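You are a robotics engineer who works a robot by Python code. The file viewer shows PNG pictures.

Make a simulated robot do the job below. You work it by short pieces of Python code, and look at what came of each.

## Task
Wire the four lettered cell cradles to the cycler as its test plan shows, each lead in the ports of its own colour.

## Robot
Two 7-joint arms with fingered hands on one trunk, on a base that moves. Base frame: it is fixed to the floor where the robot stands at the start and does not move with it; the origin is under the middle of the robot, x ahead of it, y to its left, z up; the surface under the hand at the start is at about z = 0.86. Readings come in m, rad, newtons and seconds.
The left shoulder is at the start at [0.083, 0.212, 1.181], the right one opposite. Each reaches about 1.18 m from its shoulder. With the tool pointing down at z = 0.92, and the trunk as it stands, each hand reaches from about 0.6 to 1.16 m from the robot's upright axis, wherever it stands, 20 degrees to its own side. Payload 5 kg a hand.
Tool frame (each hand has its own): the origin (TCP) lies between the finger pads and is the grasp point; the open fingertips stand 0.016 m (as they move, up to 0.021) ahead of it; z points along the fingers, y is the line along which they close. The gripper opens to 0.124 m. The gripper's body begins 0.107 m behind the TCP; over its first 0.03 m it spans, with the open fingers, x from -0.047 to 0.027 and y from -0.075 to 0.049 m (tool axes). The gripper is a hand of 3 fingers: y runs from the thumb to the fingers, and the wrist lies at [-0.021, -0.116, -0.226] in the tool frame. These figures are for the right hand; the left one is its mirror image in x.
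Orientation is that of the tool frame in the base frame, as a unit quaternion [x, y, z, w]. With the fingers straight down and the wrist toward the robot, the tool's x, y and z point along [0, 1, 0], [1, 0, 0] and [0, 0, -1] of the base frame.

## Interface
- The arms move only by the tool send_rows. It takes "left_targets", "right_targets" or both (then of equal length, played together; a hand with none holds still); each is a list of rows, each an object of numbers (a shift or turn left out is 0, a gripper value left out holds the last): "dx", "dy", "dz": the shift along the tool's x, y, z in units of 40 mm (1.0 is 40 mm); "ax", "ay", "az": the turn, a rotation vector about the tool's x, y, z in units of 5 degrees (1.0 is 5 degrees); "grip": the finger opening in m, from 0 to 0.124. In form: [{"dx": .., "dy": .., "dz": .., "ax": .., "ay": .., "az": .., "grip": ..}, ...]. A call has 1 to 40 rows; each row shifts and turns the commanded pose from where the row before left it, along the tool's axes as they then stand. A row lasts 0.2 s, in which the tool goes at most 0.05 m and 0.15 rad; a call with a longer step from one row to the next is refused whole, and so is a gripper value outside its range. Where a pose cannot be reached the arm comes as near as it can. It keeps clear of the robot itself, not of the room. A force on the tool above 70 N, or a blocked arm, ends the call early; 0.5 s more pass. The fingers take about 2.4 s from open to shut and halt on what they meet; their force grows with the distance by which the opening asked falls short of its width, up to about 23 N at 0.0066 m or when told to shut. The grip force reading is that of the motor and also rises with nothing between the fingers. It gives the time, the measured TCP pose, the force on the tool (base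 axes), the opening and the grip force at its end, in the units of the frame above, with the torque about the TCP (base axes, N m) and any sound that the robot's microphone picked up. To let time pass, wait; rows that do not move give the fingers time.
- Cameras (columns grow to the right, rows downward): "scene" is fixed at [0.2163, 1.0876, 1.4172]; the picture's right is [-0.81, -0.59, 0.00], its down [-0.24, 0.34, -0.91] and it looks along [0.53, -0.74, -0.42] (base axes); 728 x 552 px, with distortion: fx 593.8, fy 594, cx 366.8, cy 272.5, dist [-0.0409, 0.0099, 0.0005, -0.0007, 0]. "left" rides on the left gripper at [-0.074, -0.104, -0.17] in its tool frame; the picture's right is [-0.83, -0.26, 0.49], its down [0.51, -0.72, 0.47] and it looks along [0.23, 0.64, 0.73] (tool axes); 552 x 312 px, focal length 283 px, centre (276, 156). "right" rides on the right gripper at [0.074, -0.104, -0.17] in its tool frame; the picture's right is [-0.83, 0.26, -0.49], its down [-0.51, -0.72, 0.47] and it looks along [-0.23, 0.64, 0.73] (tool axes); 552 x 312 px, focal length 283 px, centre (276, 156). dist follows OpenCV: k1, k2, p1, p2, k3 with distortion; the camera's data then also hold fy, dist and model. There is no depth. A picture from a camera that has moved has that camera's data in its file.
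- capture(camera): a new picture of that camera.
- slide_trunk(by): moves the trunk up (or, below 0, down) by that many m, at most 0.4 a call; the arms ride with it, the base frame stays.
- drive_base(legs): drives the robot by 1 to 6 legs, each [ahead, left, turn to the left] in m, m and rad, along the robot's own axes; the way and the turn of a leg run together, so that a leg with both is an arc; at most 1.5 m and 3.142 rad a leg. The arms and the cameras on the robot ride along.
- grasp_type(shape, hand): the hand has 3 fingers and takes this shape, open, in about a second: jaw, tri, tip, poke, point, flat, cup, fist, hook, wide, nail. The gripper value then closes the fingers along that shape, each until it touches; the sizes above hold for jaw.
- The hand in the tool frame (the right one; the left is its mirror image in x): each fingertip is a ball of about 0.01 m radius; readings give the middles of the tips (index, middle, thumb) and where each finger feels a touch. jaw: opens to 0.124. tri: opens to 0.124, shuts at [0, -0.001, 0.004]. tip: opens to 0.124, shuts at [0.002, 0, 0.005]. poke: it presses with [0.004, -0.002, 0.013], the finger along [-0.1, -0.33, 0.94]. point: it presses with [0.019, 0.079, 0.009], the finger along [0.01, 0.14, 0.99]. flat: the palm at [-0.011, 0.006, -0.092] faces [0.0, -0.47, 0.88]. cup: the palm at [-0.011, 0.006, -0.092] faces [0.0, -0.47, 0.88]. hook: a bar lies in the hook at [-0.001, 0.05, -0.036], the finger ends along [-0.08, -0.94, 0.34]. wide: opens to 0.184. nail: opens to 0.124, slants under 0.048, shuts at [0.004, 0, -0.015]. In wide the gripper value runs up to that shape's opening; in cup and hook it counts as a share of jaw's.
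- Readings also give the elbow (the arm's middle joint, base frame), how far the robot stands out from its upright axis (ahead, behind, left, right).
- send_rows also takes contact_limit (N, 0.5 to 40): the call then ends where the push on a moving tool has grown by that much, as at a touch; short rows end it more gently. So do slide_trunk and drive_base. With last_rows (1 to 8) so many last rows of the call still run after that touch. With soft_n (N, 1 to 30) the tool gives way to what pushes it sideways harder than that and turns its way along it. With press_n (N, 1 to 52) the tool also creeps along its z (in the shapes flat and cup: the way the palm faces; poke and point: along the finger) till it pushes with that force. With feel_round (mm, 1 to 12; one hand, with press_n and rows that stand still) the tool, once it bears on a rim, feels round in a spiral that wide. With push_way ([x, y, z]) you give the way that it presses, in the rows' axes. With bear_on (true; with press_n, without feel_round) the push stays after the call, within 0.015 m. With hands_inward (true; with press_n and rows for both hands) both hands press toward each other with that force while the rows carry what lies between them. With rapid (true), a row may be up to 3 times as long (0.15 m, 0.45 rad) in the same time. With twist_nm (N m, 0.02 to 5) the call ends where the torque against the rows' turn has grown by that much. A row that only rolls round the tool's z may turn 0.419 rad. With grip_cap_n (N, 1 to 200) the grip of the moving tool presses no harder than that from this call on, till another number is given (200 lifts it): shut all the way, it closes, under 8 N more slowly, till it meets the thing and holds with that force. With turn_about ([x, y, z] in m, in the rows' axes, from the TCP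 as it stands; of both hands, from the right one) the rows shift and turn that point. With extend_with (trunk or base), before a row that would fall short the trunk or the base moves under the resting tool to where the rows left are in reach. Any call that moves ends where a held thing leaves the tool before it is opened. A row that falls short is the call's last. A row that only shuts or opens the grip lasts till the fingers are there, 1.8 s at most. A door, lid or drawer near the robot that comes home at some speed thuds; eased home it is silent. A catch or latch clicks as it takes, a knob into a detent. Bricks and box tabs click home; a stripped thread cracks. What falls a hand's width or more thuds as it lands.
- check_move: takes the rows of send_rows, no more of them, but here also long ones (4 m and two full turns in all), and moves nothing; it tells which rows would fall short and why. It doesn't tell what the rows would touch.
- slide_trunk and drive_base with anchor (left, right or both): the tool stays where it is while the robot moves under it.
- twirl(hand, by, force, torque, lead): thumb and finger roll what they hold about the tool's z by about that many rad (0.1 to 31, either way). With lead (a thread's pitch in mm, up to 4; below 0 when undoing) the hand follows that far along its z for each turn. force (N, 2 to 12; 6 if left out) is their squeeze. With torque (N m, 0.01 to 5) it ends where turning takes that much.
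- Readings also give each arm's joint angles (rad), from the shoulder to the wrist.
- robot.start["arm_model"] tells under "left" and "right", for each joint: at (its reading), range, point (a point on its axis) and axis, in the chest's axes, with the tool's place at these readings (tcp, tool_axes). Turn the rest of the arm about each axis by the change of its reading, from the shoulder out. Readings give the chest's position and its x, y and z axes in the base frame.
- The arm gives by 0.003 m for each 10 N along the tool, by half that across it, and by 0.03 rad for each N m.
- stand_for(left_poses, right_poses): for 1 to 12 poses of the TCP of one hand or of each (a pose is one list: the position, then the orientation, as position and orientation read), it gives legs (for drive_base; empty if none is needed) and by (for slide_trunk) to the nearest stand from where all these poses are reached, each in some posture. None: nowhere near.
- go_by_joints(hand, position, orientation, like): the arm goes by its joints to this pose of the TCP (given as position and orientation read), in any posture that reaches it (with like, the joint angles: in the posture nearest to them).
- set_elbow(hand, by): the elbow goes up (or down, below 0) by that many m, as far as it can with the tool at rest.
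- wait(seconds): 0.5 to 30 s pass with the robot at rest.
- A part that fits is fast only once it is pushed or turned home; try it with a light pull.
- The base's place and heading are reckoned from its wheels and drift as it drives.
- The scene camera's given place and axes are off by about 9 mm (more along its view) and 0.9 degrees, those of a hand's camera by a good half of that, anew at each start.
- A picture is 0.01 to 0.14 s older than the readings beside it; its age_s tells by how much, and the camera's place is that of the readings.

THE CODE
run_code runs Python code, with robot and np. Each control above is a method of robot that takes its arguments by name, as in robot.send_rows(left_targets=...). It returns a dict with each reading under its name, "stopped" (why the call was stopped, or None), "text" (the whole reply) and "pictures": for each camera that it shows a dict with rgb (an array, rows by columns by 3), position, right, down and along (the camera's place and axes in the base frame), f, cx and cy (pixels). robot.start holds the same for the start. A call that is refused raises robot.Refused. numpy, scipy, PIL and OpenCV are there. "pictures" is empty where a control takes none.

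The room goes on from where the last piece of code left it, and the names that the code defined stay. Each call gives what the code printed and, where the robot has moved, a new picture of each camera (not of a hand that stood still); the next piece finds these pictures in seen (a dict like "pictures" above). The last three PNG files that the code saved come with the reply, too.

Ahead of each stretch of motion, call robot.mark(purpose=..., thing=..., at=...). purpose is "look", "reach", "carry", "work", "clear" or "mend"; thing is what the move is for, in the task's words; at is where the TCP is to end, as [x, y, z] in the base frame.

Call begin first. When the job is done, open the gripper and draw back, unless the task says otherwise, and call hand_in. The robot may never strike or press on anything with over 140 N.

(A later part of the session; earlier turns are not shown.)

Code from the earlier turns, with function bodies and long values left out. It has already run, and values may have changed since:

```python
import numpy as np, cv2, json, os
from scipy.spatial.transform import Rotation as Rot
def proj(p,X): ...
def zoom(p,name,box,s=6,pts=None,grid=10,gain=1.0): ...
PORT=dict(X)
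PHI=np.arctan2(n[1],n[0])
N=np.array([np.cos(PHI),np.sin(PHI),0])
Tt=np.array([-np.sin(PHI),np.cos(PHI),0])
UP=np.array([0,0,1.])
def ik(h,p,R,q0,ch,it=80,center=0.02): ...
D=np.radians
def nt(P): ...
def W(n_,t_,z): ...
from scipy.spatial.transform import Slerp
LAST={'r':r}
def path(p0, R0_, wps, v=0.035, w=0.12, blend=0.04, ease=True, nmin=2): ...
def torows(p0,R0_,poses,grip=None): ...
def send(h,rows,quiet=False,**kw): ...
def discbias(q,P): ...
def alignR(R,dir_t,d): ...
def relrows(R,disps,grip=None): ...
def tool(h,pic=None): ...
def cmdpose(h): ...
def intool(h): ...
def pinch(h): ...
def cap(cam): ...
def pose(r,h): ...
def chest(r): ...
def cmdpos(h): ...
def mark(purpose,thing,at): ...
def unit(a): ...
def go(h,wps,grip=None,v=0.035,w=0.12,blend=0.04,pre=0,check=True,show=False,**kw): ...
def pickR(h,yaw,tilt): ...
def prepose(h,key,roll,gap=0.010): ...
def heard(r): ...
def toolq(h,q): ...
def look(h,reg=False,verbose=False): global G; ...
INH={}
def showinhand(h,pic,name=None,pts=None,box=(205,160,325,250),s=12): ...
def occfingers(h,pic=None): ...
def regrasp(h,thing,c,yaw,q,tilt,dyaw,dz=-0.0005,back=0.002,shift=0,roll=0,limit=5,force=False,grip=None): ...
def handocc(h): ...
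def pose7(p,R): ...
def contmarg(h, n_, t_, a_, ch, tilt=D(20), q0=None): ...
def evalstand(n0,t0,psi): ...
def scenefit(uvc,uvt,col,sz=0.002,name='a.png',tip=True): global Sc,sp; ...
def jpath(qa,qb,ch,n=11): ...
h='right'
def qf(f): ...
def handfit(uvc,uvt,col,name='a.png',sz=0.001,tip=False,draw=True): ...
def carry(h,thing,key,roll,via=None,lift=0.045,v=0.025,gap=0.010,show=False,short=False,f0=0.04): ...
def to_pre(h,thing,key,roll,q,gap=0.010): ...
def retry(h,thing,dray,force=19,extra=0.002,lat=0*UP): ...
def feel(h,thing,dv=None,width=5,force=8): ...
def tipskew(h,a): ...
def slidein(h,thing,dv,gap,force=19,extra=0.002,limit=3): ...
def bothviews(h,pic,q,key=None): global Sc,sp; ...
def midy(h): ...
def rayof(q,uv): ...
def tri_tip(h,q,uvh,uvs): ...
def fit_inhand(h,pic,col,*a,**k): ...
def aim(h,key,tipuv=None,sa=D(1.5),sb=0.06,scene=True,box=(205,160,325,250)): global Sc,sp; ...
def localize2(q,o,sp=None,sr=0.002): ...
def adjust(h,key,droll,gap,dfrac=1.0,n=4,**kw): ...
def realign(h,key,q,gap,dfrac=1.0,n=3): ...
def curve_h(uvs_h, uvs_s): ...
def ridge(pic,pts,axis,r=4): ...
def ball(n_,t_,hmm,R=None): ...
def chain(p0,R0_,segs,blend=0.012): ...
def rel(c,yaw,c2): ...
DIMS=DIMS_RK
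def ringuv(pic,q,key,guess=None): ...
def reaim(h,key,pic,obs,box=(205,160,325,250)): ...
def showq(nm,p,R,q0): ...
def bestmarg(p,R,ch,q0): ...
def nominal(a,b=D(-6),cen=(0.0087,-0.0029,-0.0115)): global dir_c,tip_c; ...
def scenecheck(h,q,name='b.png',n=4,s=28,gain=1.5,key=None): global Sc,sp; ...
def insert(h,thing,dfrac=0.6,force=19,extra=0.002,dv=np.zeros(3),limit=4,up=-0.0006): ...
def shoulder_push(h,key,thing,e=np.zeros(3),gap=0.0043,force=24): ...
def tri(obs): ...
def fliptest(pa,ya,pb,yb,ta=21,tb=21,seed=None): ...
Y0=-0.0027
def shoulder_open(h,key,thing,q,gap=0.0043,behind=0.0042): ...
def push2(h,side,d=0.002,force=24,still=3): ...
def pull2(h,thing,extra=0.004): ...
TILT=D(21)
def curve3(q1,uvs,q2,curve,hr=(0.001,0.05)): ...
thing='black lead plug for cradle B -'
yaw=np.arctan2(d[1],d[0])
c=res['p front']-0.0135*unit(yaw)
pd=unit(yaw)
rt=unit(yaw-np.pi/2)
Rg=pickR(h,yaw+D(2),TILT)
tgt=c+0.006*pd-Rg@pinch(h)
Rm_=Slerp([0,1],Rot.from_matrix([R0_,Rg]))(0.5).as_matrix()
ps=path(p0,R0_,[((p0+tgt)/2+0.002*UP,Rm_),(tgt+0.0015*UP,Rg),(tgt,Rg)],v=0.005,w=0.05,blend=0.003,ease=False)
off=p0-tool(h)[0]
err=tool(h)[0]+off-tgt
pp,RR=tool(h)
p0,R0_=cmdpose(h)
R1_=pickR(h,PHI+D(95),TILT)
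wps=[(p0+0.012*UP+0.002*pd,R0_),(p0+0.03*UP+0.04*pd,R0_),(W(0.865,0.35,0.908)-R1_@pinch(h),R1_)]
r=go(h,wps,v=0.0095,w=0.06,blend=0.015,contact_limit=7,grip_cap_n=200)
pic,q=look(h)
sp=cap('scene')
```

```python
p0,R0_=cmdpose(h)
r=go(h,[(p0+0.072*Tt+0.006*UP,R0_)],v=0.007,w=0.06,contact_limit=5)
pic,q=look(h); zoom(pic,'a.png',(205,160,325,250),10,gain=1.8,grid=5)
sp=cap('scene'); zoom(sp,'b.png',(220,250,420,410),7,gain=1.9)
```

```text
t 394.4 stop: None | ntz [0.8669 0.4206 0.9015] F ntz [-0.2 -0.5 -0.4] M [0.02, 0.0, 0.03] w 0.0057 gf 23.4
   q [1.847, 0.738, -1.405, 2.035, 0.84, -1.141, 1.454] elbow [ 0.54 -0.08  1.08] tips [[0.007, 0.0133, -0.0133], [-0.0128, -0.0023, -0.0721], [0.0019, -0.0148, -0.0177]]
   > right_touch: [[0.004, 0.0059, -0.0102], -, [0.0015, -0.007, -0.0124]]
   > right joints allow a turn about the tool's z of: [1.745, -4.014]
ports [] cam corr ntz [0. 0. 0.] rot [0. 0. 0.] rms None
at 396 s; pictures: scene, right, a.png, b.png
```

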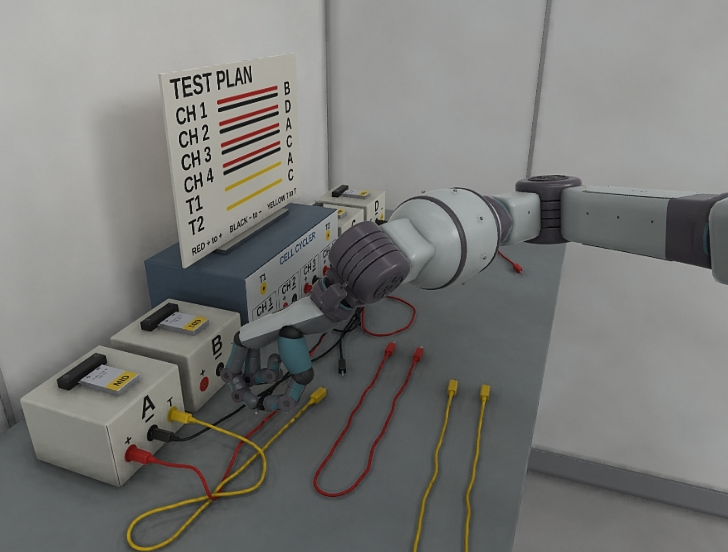

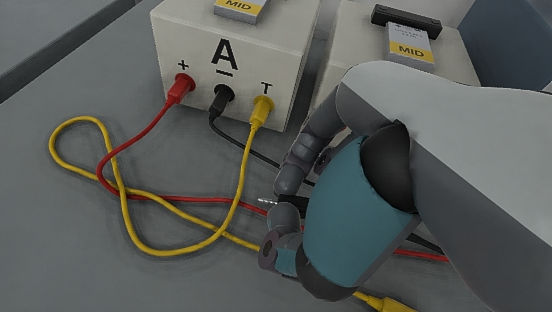

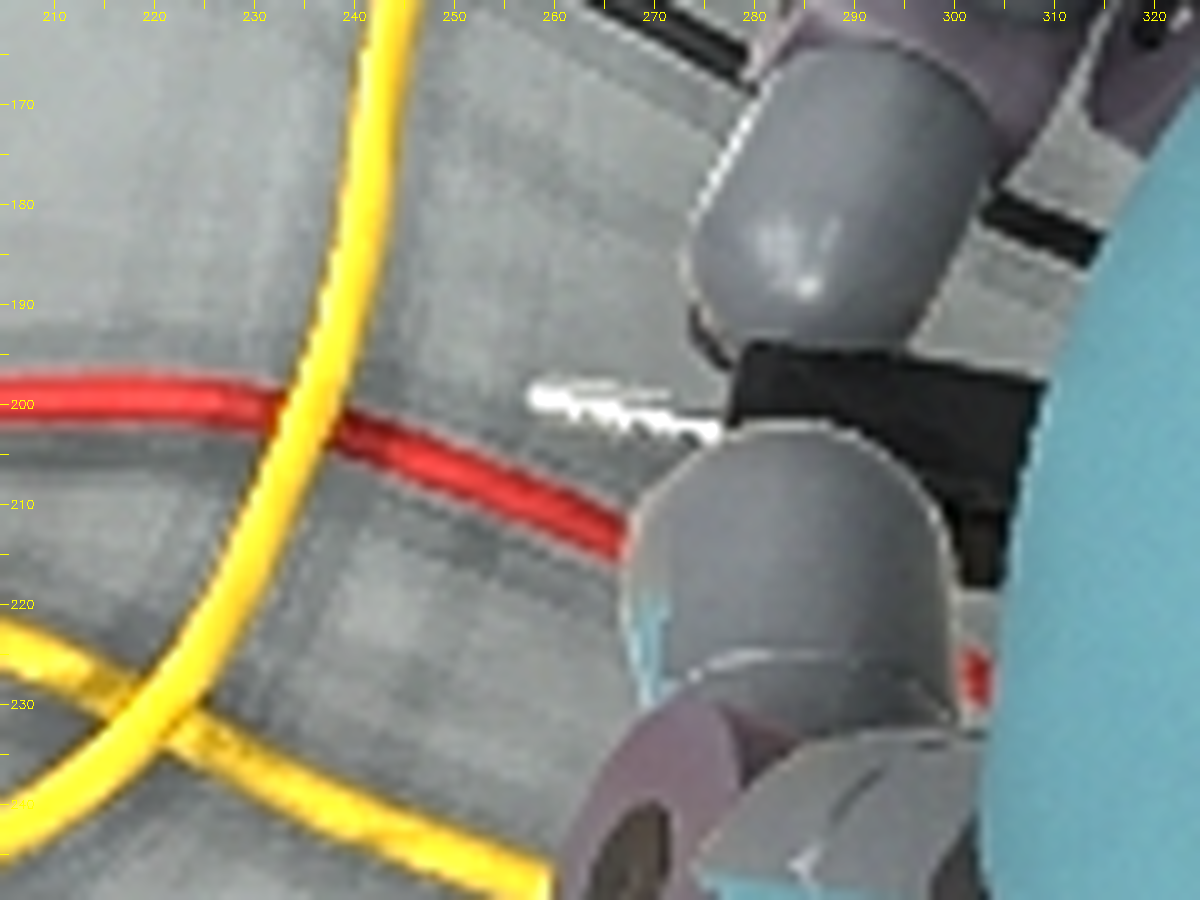

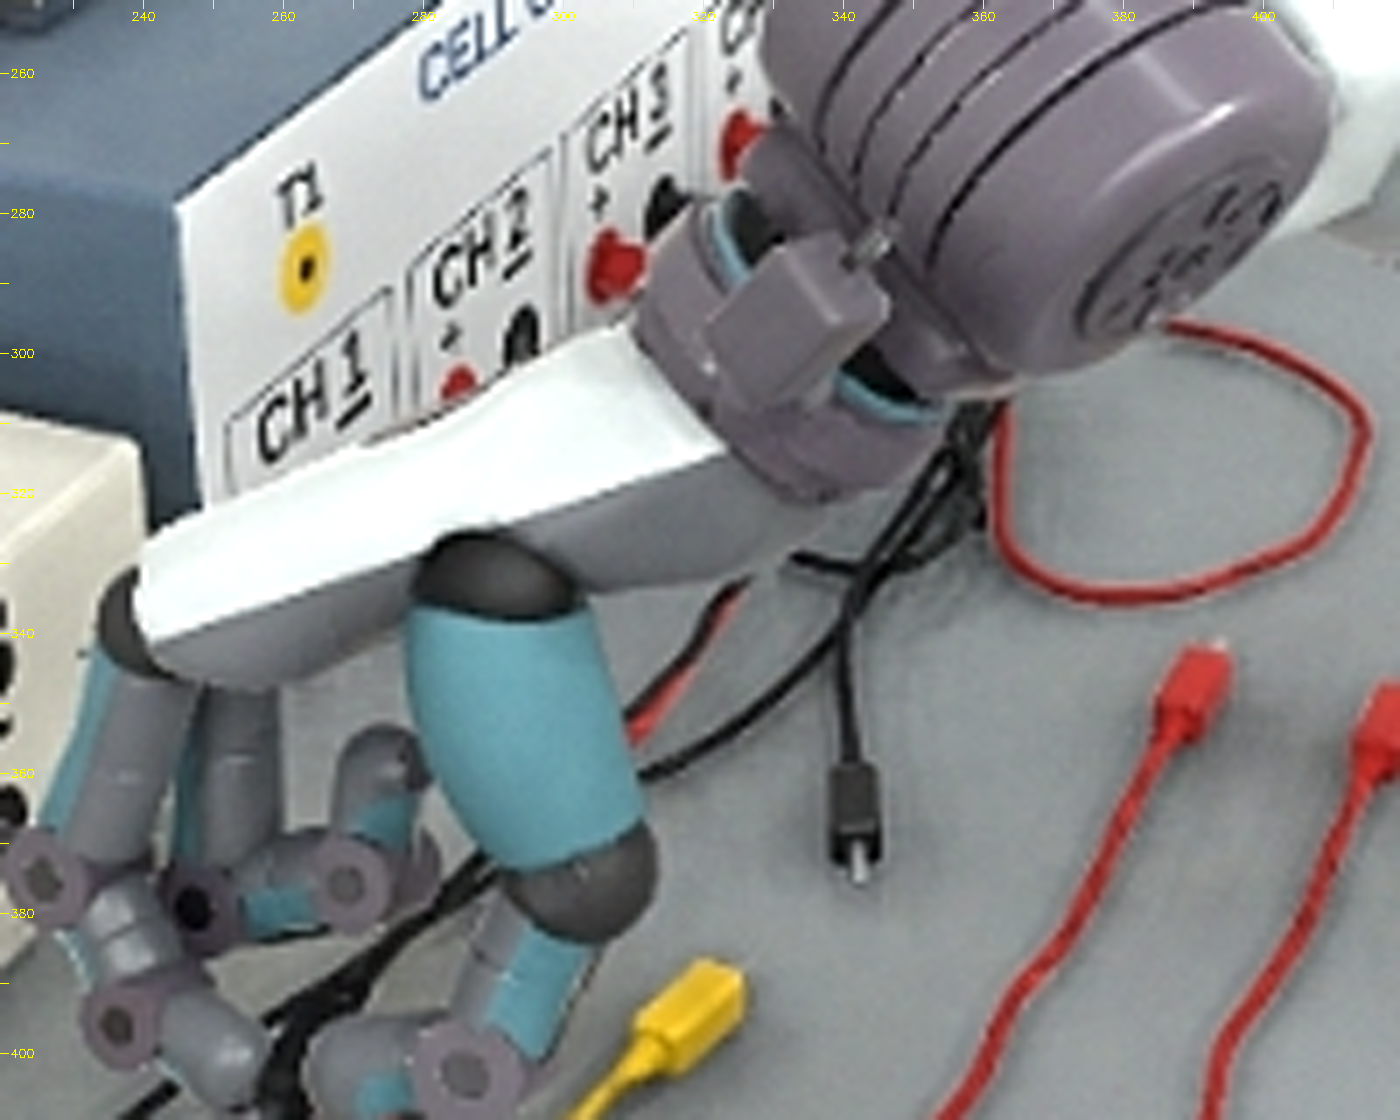

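```python
a0=D(21)
fit_inhand(h,pic,'k',a0,sa=D(3),b0=D(-8),sb=0.08,tipuv=np.array([257.2,199.2]),start=np.array([-0.003,Y0+0.001,-0.016,a0/50,D(-8)/50,0]),y0=-0.0015)
showinhand(h,pic,'a.png'); scenecheck(h,q,gain=1.9)
zoom(sp,'c.png',(240,380,285,420),30,gain=1.9,grid=5)
```

```text
in hand: centre [ -2.8  -1.5 -18.2] tip [22.5 -6.4 -8.2] tilt/skew/roll [ 21.7 -10.2   1.5] tip px [257.1 199.2] cost 4.0
px per mm: up [-0.05 -0.6 ] left [-0.36  0.41]
at 397 s; pictures: a.png, b.png, c.png
```

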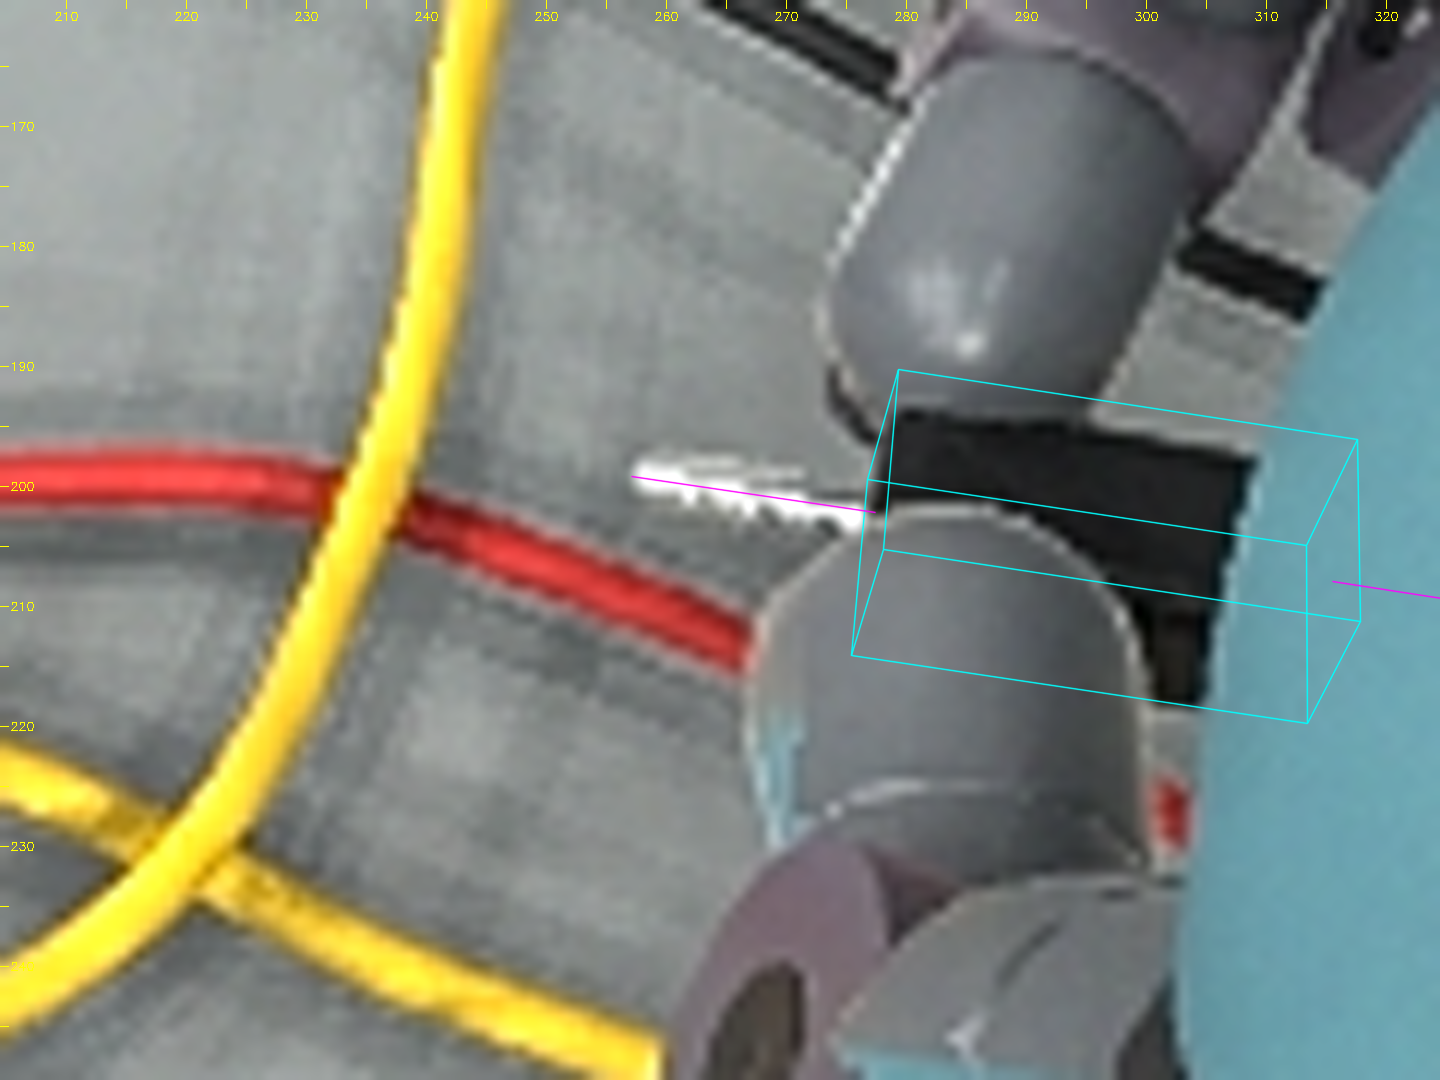

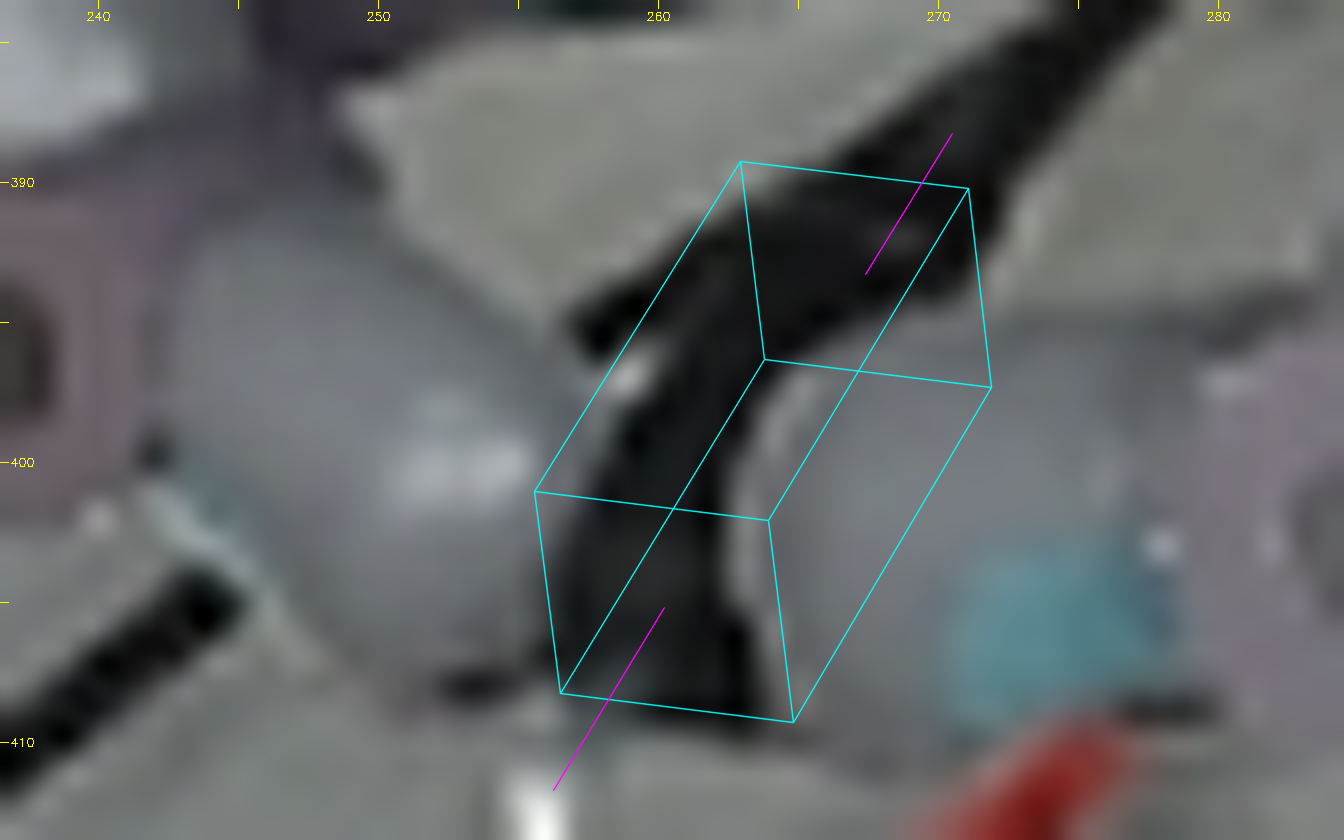

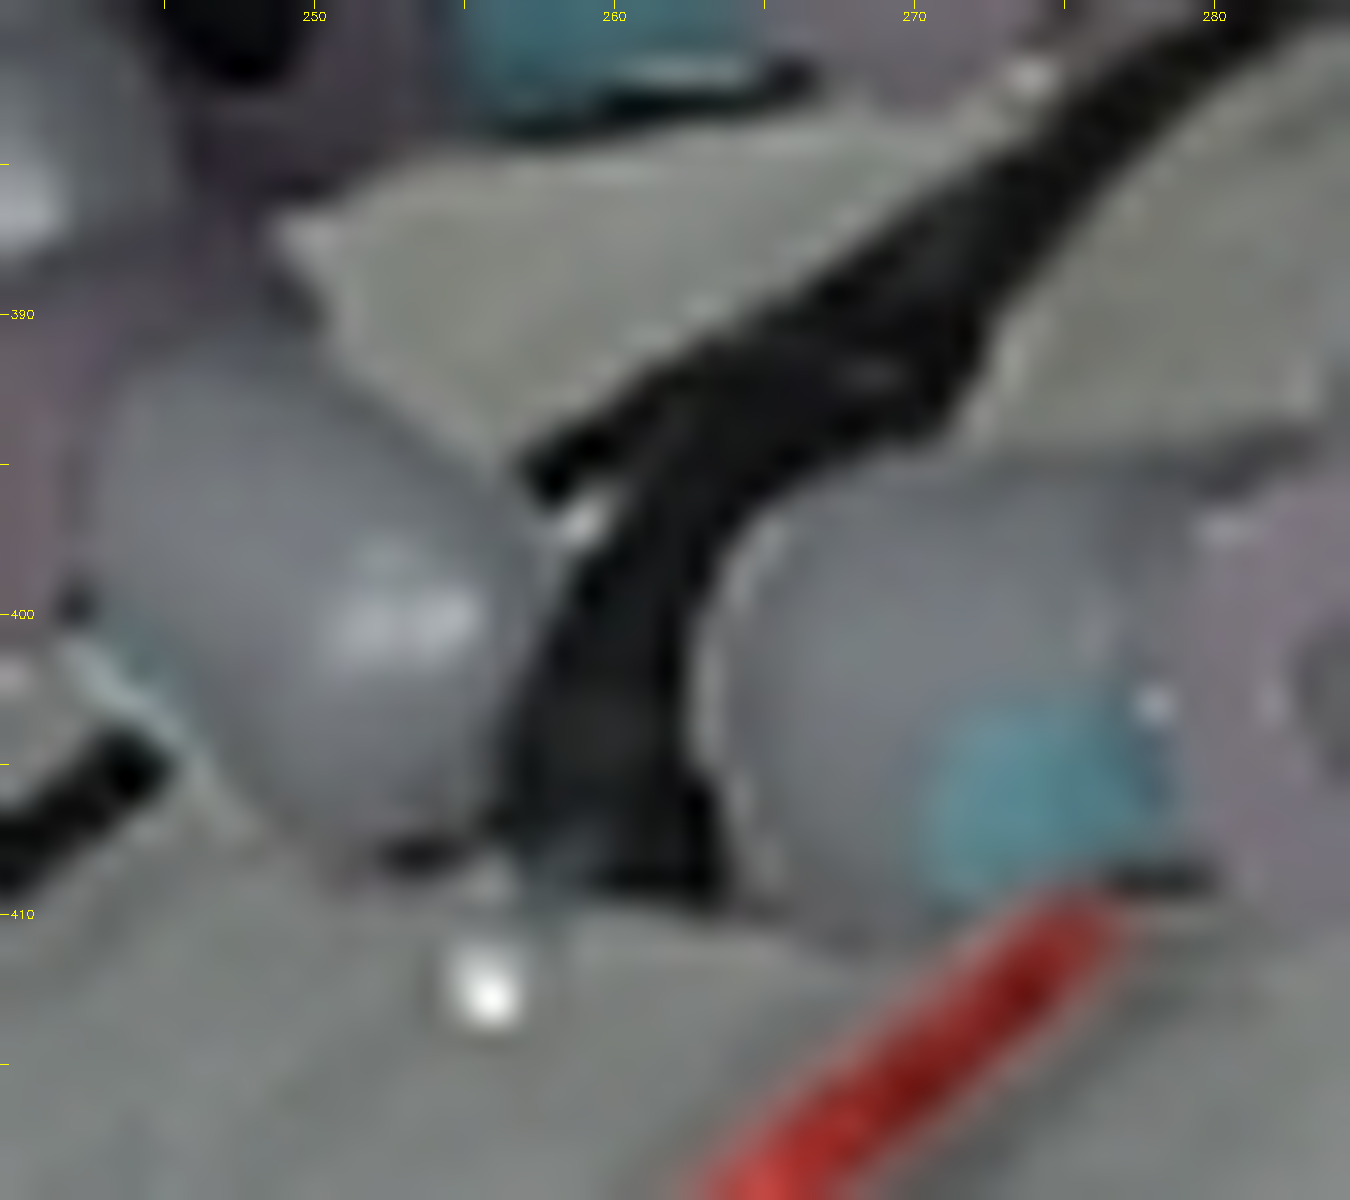

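```python
tt=tri_tip(h,q,np.array([257.2,199.2]),np.array([255.7,413.0]))
Y0=-0.0007
fit_inhand(h,pic,'k',D(22),sa=D(2),b0=D(-8),sb=0.08,tipuv=np.array([257.2,199.2]),start=INH[h]['x'])
pre,Ri=prepose(h,'B-',D(5),0.012); p0,R0_=cmdpose(h); S_=Slerp([0,1],Rot.from_matrix([R0_,Ri]))
wps=[(W(0.875,0.385,0.908),S_(0.45).as_matrix()),(pre-0.035*N+0.012*UP+0.004*Tt,S_(0.92).as_matrix()),(pre-0.011*N+0.002*UP,Ri),(pre,Ri)]
mark('carry',thing,pre+0.026*N)
r=go(h,wps,v=0.02,w=0.12,blend=0.02,show=True)
pic,q,e=aim(h,'B-',scene=False,sa=D(2))
scenecheck(h,q,key='B-',gain=1.8,s=24)
```

```text
tip by two views (tool mm) [21.8 -5.1 -6.1] miss mm 0.3
in hand: centre [ -3.2  -0.7 -17. ] tip [22.  -5.5 -6.6] tilt/skew/roll [22.3 -9.9  1.2] tip px [257.2 199.2] cost 3.9
0 [ 1.83  0.73 -1.39  2.04  0.81 -1.17  1.49] 0.0 0.0 elbow [ 0.55 -0.07  1.07]
4 [ 1.79  0.67 -1.35  2.08  0.66 -1.52  1.91] 0.0 0.0 elbow [ 0.57 -0.05  1.06]
8 [ 1.81  0.57 -1.37  2.01  0.65 -1.84  2.31] 0.0 0.0 elbow [ 0.6  -0.01  1.06]
12 [ 1.9   0.46 -1.45  1.83  0.81 -2.    2.73] 0.006 0.025 elbow [0.63 0.03 1.08]
16 [ 2.    0.38 -1.59  1.61  0.99 -1.98  2.94] 0.0 0.0 elbow [0.65 0.07 1.12]
t 401.0 stop: None | ntz [0.9508 0.3436 0.883 ] F ntz [ 0.7 -0.5  0.5] M [0.03, 0.0, -0.01] w 0.0056 gf 22.9
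   q [1.976, 0.382, -1.548, 1.606, 0.951, -2.007, 2.916] elbow [0.64 0.06 1.11] tips [[0.007, 0.0133, -0.0133], [-0.0128, -0.0023, -0.0721], [0.0019, -0.0148, -0.0177]]
   > right_touch: [[0.0035, 0.0068, -0.0097], -, [0.0024, -0.0065, -0.0107]]
   > right joints allow a turn about the tool's z of: [0.0, -2.967]
ports [] cam corr ntz [0. 0. 0.] rot [0. 0. 0.] rms None
in hand: centre [ -1.9  -0.7 -20.1] tip [23.4 -5.5 -9.8] tilt/skew/roll [22.2 -9.9 -0.4] tip px [257.5 196.6] cost 4.6
port-tip mm [10.2  1.4 -5.1] dir [1.    0.004 0.005] finger skew -12.8
px per mm: up [-0.05 -0.55] left [-0.35  0.35]
at 404 s; pictures: scene, right, a.png, b.png
```

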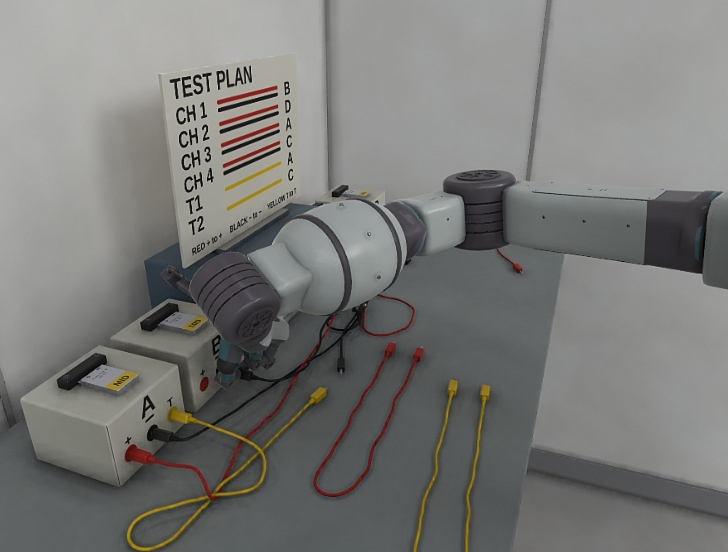

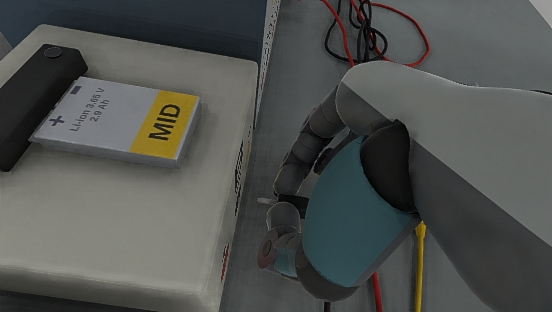

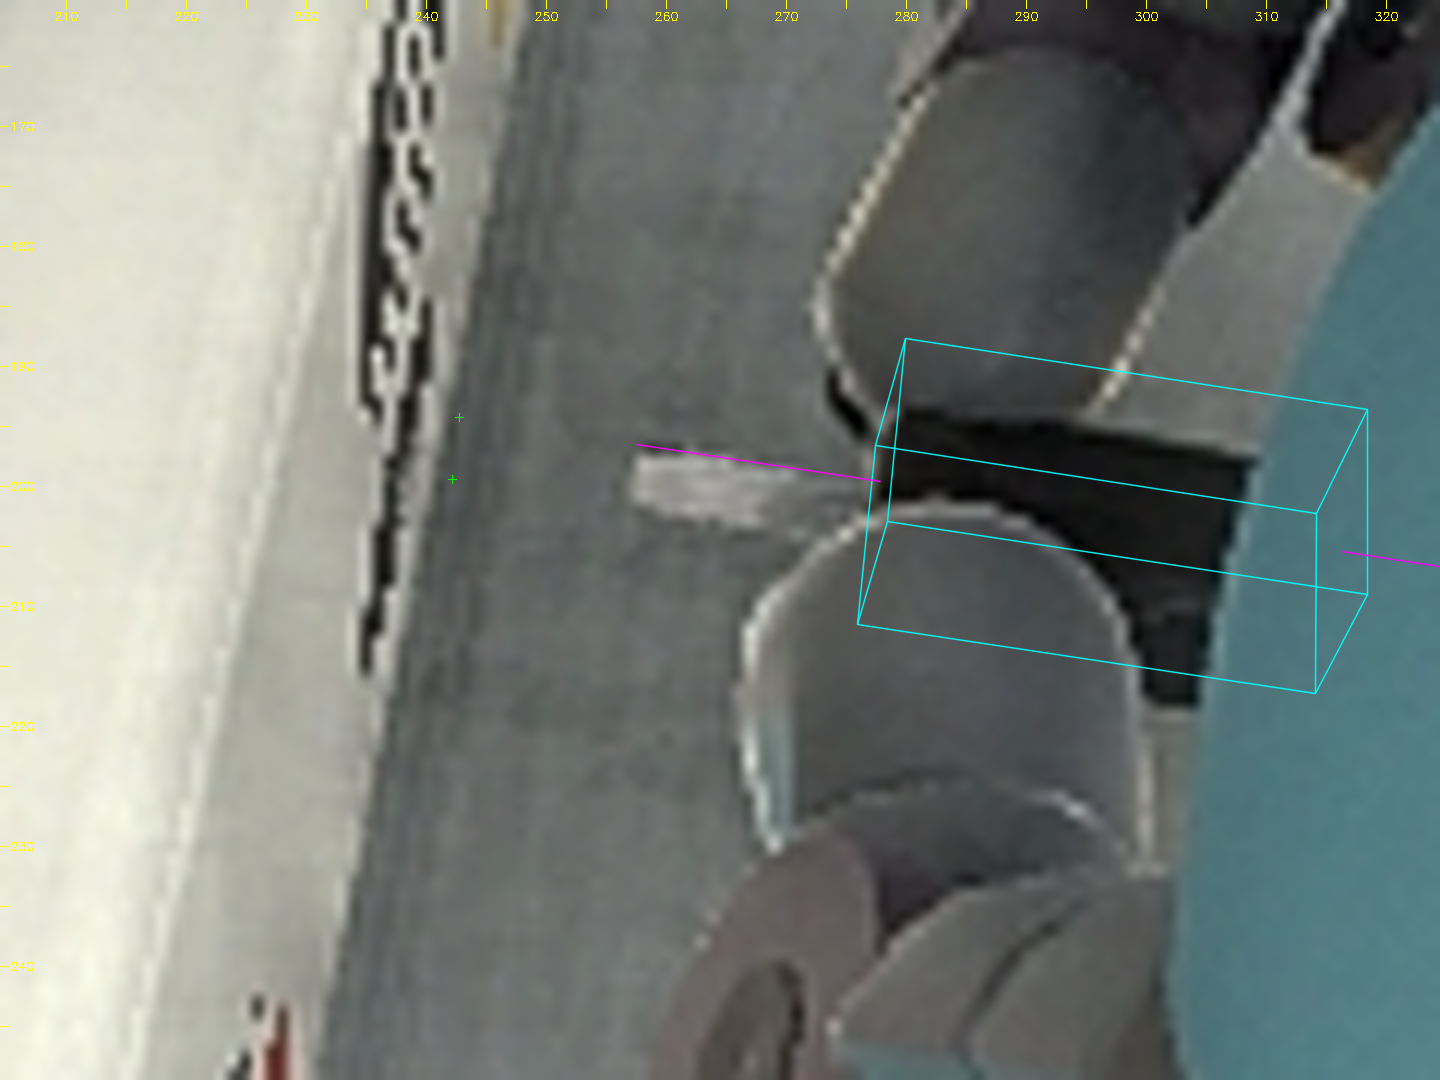

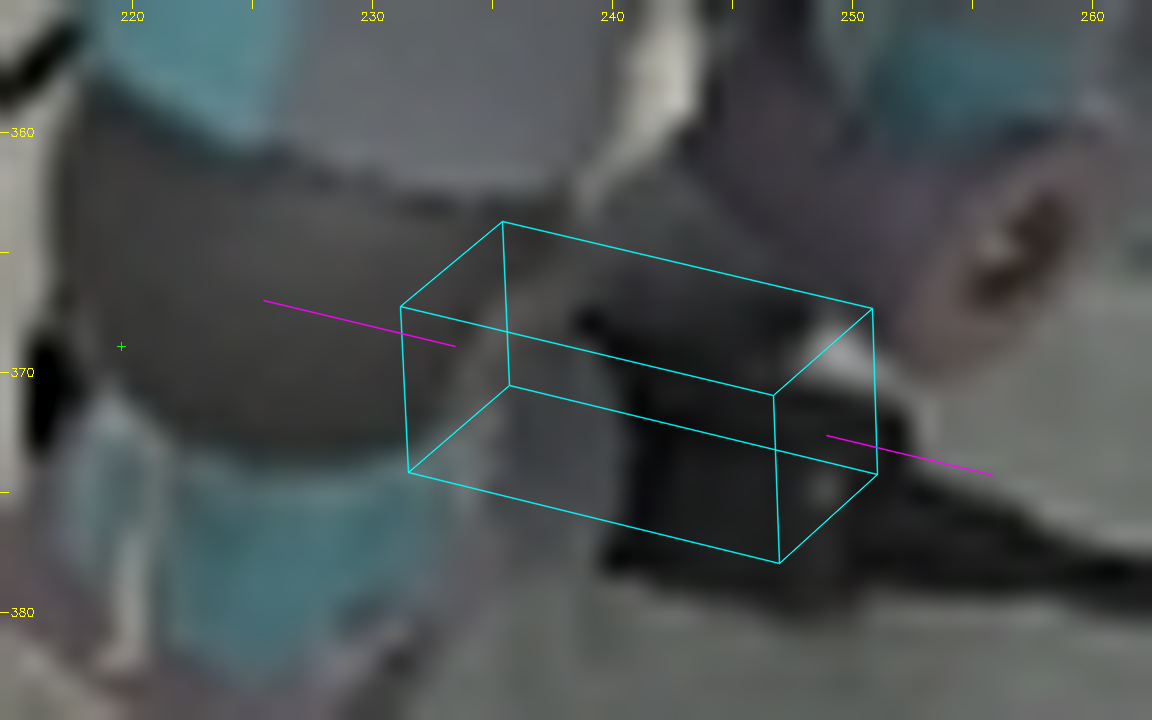

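```python
fit_inhand(h,pic,'k',D(22),sa=D(2),b0=D(-9),sb=0.05,tipuv=np.array([256.7,199.6]),start=np.array([-0.0032,-0.0007,-0.017,D(22.3)/50,D(-10)/50,0]))
zoom(pic,'c.png',(205,120,275,300),7,gain=1.6,grid=5)
pp,RR=tool(h); ch=chest(LAST['r']); qn=np.array(LAST['r'][h+'_joint angles'])
for d_ in (0.0,0.012,0.022): print(d_,ik(h,pp+d_*N,RR,qn,ch,it=10,center=0))
print(robot.check_move(right_targets=relrows(RR,[0.008*N]*3))['text'][:60])
print(bestmarg(pp+0.02*N,RR,ch,qn))
for k in ('B-','B+','BT'): print(k,proj(q,PORT[k])[0],discbias(q,PORT[k]))
```

```text
in hand: centre [ -3.1  -0.7 -16.6] tip [22.1 -5.6 -6.1] tilt/skew/roll [ 22.7 -10.2   1.5] tip px [256.8 199.6] cost 5.7
0.0 (array([ 1.9827,  0.3815, -1.5588,  1.6064,  0.9579, -1.9971,  2.9252]), np.float64(0.0006719432175224036), np.float64(0.002646353639584272))
0.012 (array([ 1.9793,  0.3689, -1.5507,  1.5687,  0.9436, -1.9908,  2.8984]), np.float64(2.7194799110210365e-16), np.float64(4.0940335296358037e-16))
0.022 (array([ 1.9829,  0.358 , -1.5527,  1.5366,  0.9395, -1.9778,  2.8801]), np.float64(0.0), np.float64(2.676055820333394e-16))
every row is in reach
right fingertips at the last pose, as 
(np.float64(0.08), array([ 2.05,  0.36, -1.64,  1.54,  1.02, -1.93,  2.92]), array([0.66, 0.08, 1.14]))
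B- [242.1921 199.4562] (array([-0.0687,  0.1413]), array([ 1.6092, 32.059 ]))
B+ [230.268  261.1553] (array([-0.1374,  0.433 ]), array([ 1.972 , 38.6959]))
BT [251.5243 151.1679] (array([-0.0314, -0.0073]), array([ 1.2961, 28.1573]))
at 404 s; pictures: scene, c.png
```

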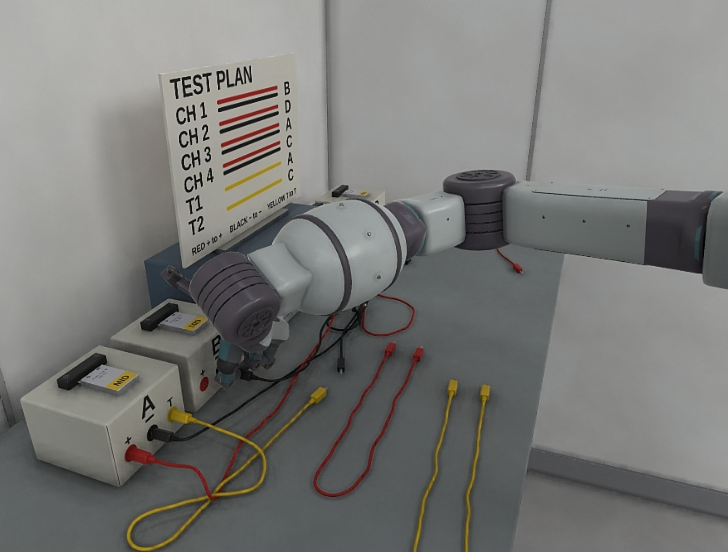

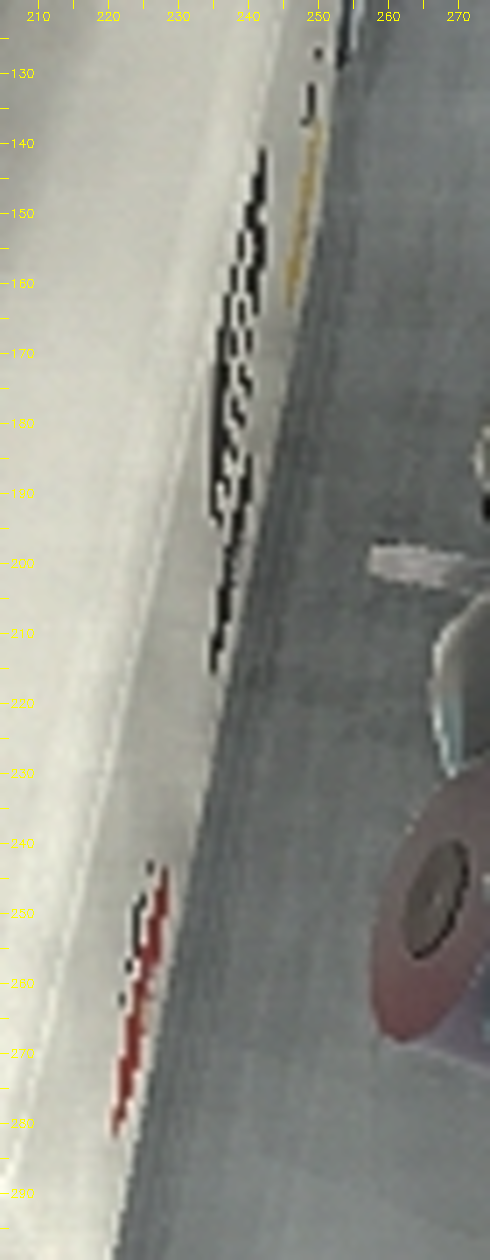

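```python
q,e=reaim(h,'B-',pic,{'BT':(248.0,150.3),'B-':(237.7,200.1),'B+':(224.7,262.2)})
print([ (proj(q,PORT[k])[0]).round(1) for k in ('BT','B-','B+')])
scenecheck(h,q,key='B-',gain=2.0,s=24)
```

```text
cam corr ntz [-3.  -1.1 -0.2] rot [0.6 0.2 0.6]
port-tip mm [13.  2. -1.] dir [ 1.     0.01  -0.002]
[array([247.6, 151.4]), array([237.7, 199.9]), array([225.1, 262. ])]
px per mm: up [-0.05 -0.55] left [-0.34  0.35]
at 404 s; pictures: a.png, b.png
```

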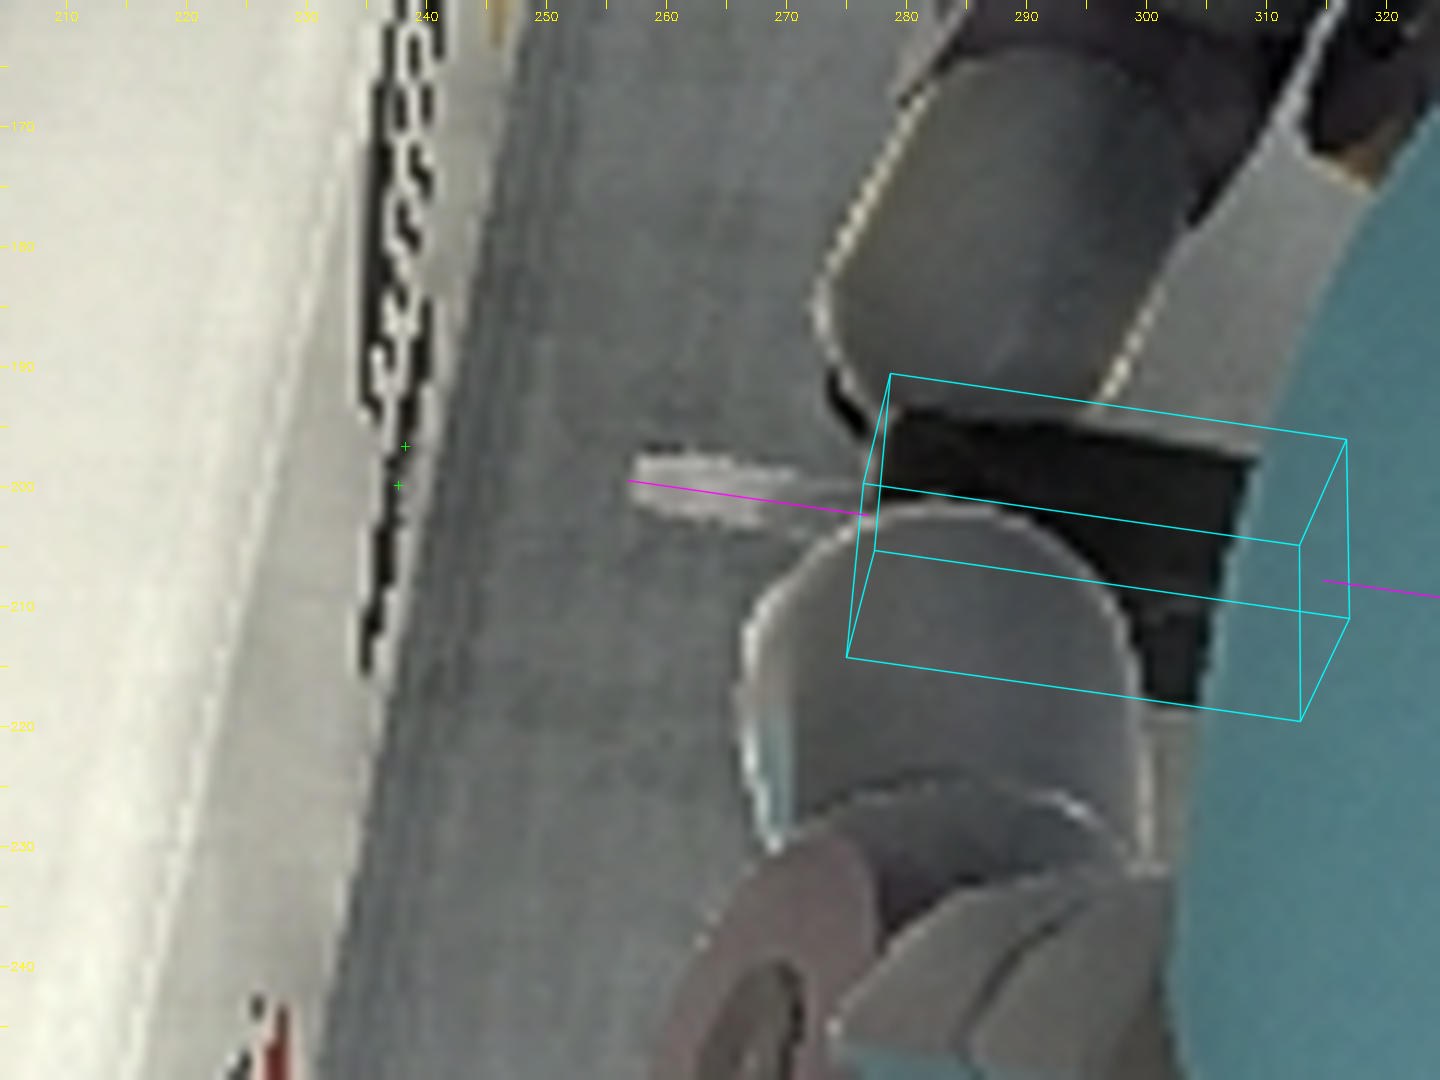

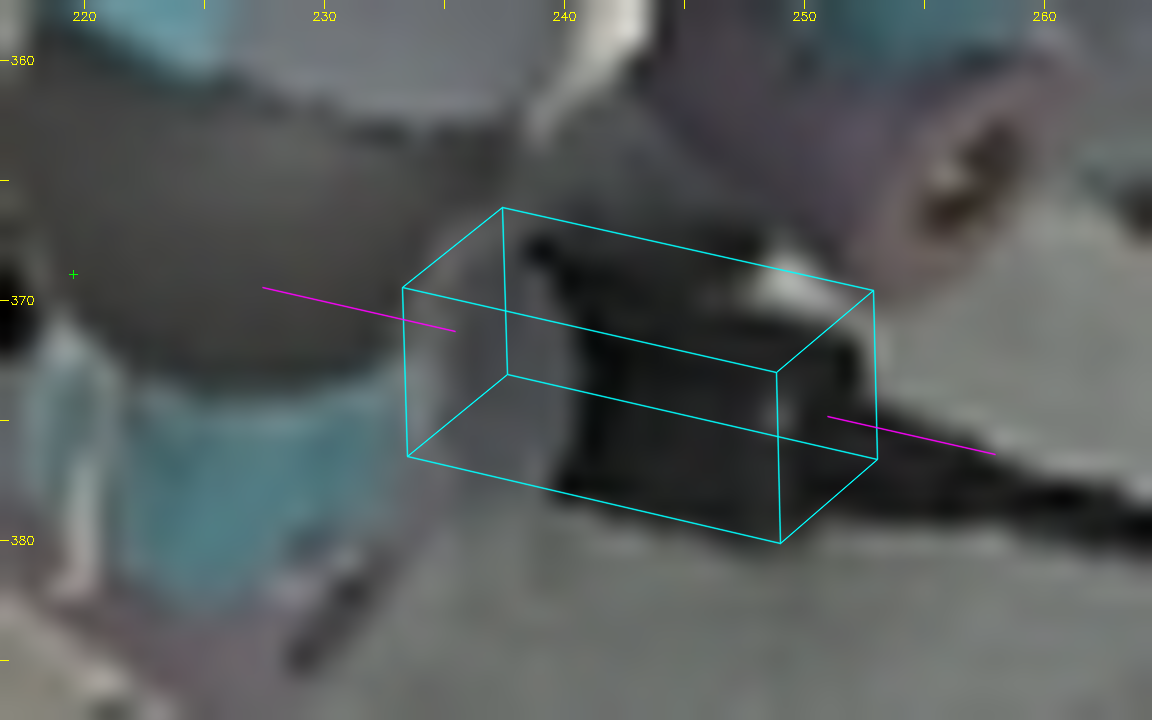

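```python
def slide(h,thing,dv=np.zeros(3),dyaw=0.0,dfrac=0.0,depth=0.009,limit=4,near=0.004):
    key,e,(pp,RR)=LAST['aim']; tip_t,dir_t=intool(h); e=e+dv
    R1=alignR(RR,dir_t,N); R1=Rot.from_rotvec(dfrac*Rot.from_matrix(R1@RR.T).as_rotvec()).as_matrix()@RR; R1=Rot.from_rotvec(dyaw*UP).as_matrix()@R1
    en=e@N; lat=e-en*N; t0=RR@tip_t; ps=[]
    for f in (0.5,1.0):
        Rf=Slerp([0,1],Rot.from_matrix([RR,R1]))(f).as_matrix(); ps.append((t0+f*(lat+(en-near)*N)-Rf@tip_t,Rf))
    k=int(np.ceil((depth+near)/0.002))
    for i in range(k): ps.append((ps[1][0]+(i+1)*(depth+near)/k*N,R1))
    ca=cmdpos(h); pa,Ra=tool(h); t0=pa+Ra@tip_t
    mark('work',thing,pp+e+DIMS[3]*N)
    r=send(h,torows(np.zeros(3),RR,ps)+[{}],contact_limit=limit,quiet=True)
    pb,Rb=tool(h); off=nt(pb+Rb@tip_t-t0-e)*1000; offc=nt(cmdpos(h)-ca+(R1-RR)@tip_t-e)*1000
    print('slide in:',r['stopped'] and 'stopped','tip past port mm: reading',off.round(1),'cmd',offc.round(1),'F',nt(r[h+'_force']).round(1),heard(r),r.get(h+'_touch'))
    return (off[0]+offc[0])/2
dep=slide(h,thing,dv=0.0008*Tt+0.0016*UP,dyaw=D(2.5))
pic,q=look(h); zoom(pic,'a.png',(225,140,325,290),8,gain=1.8,grid=5)
sp=cap('scene'); zoom(sp,'b.png',(190,340,270,400),16,gain=1.9)
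```

```text
slide in: stopped tip past port mm: reading [4.1 0.3 0.2] cmd [ 4.4 -0.5  0.5] F [2.7 0.1 0.4] [] [[0.0042, 0.0065, -0.0106], None, [0.0017, -0.0065, -0.0112]]
ports [] cam corr ntz [0. 0. 0.] rot [0. 0. 0.] rms None
at 406 s; pictures: scene, right, a.png, b.png
```

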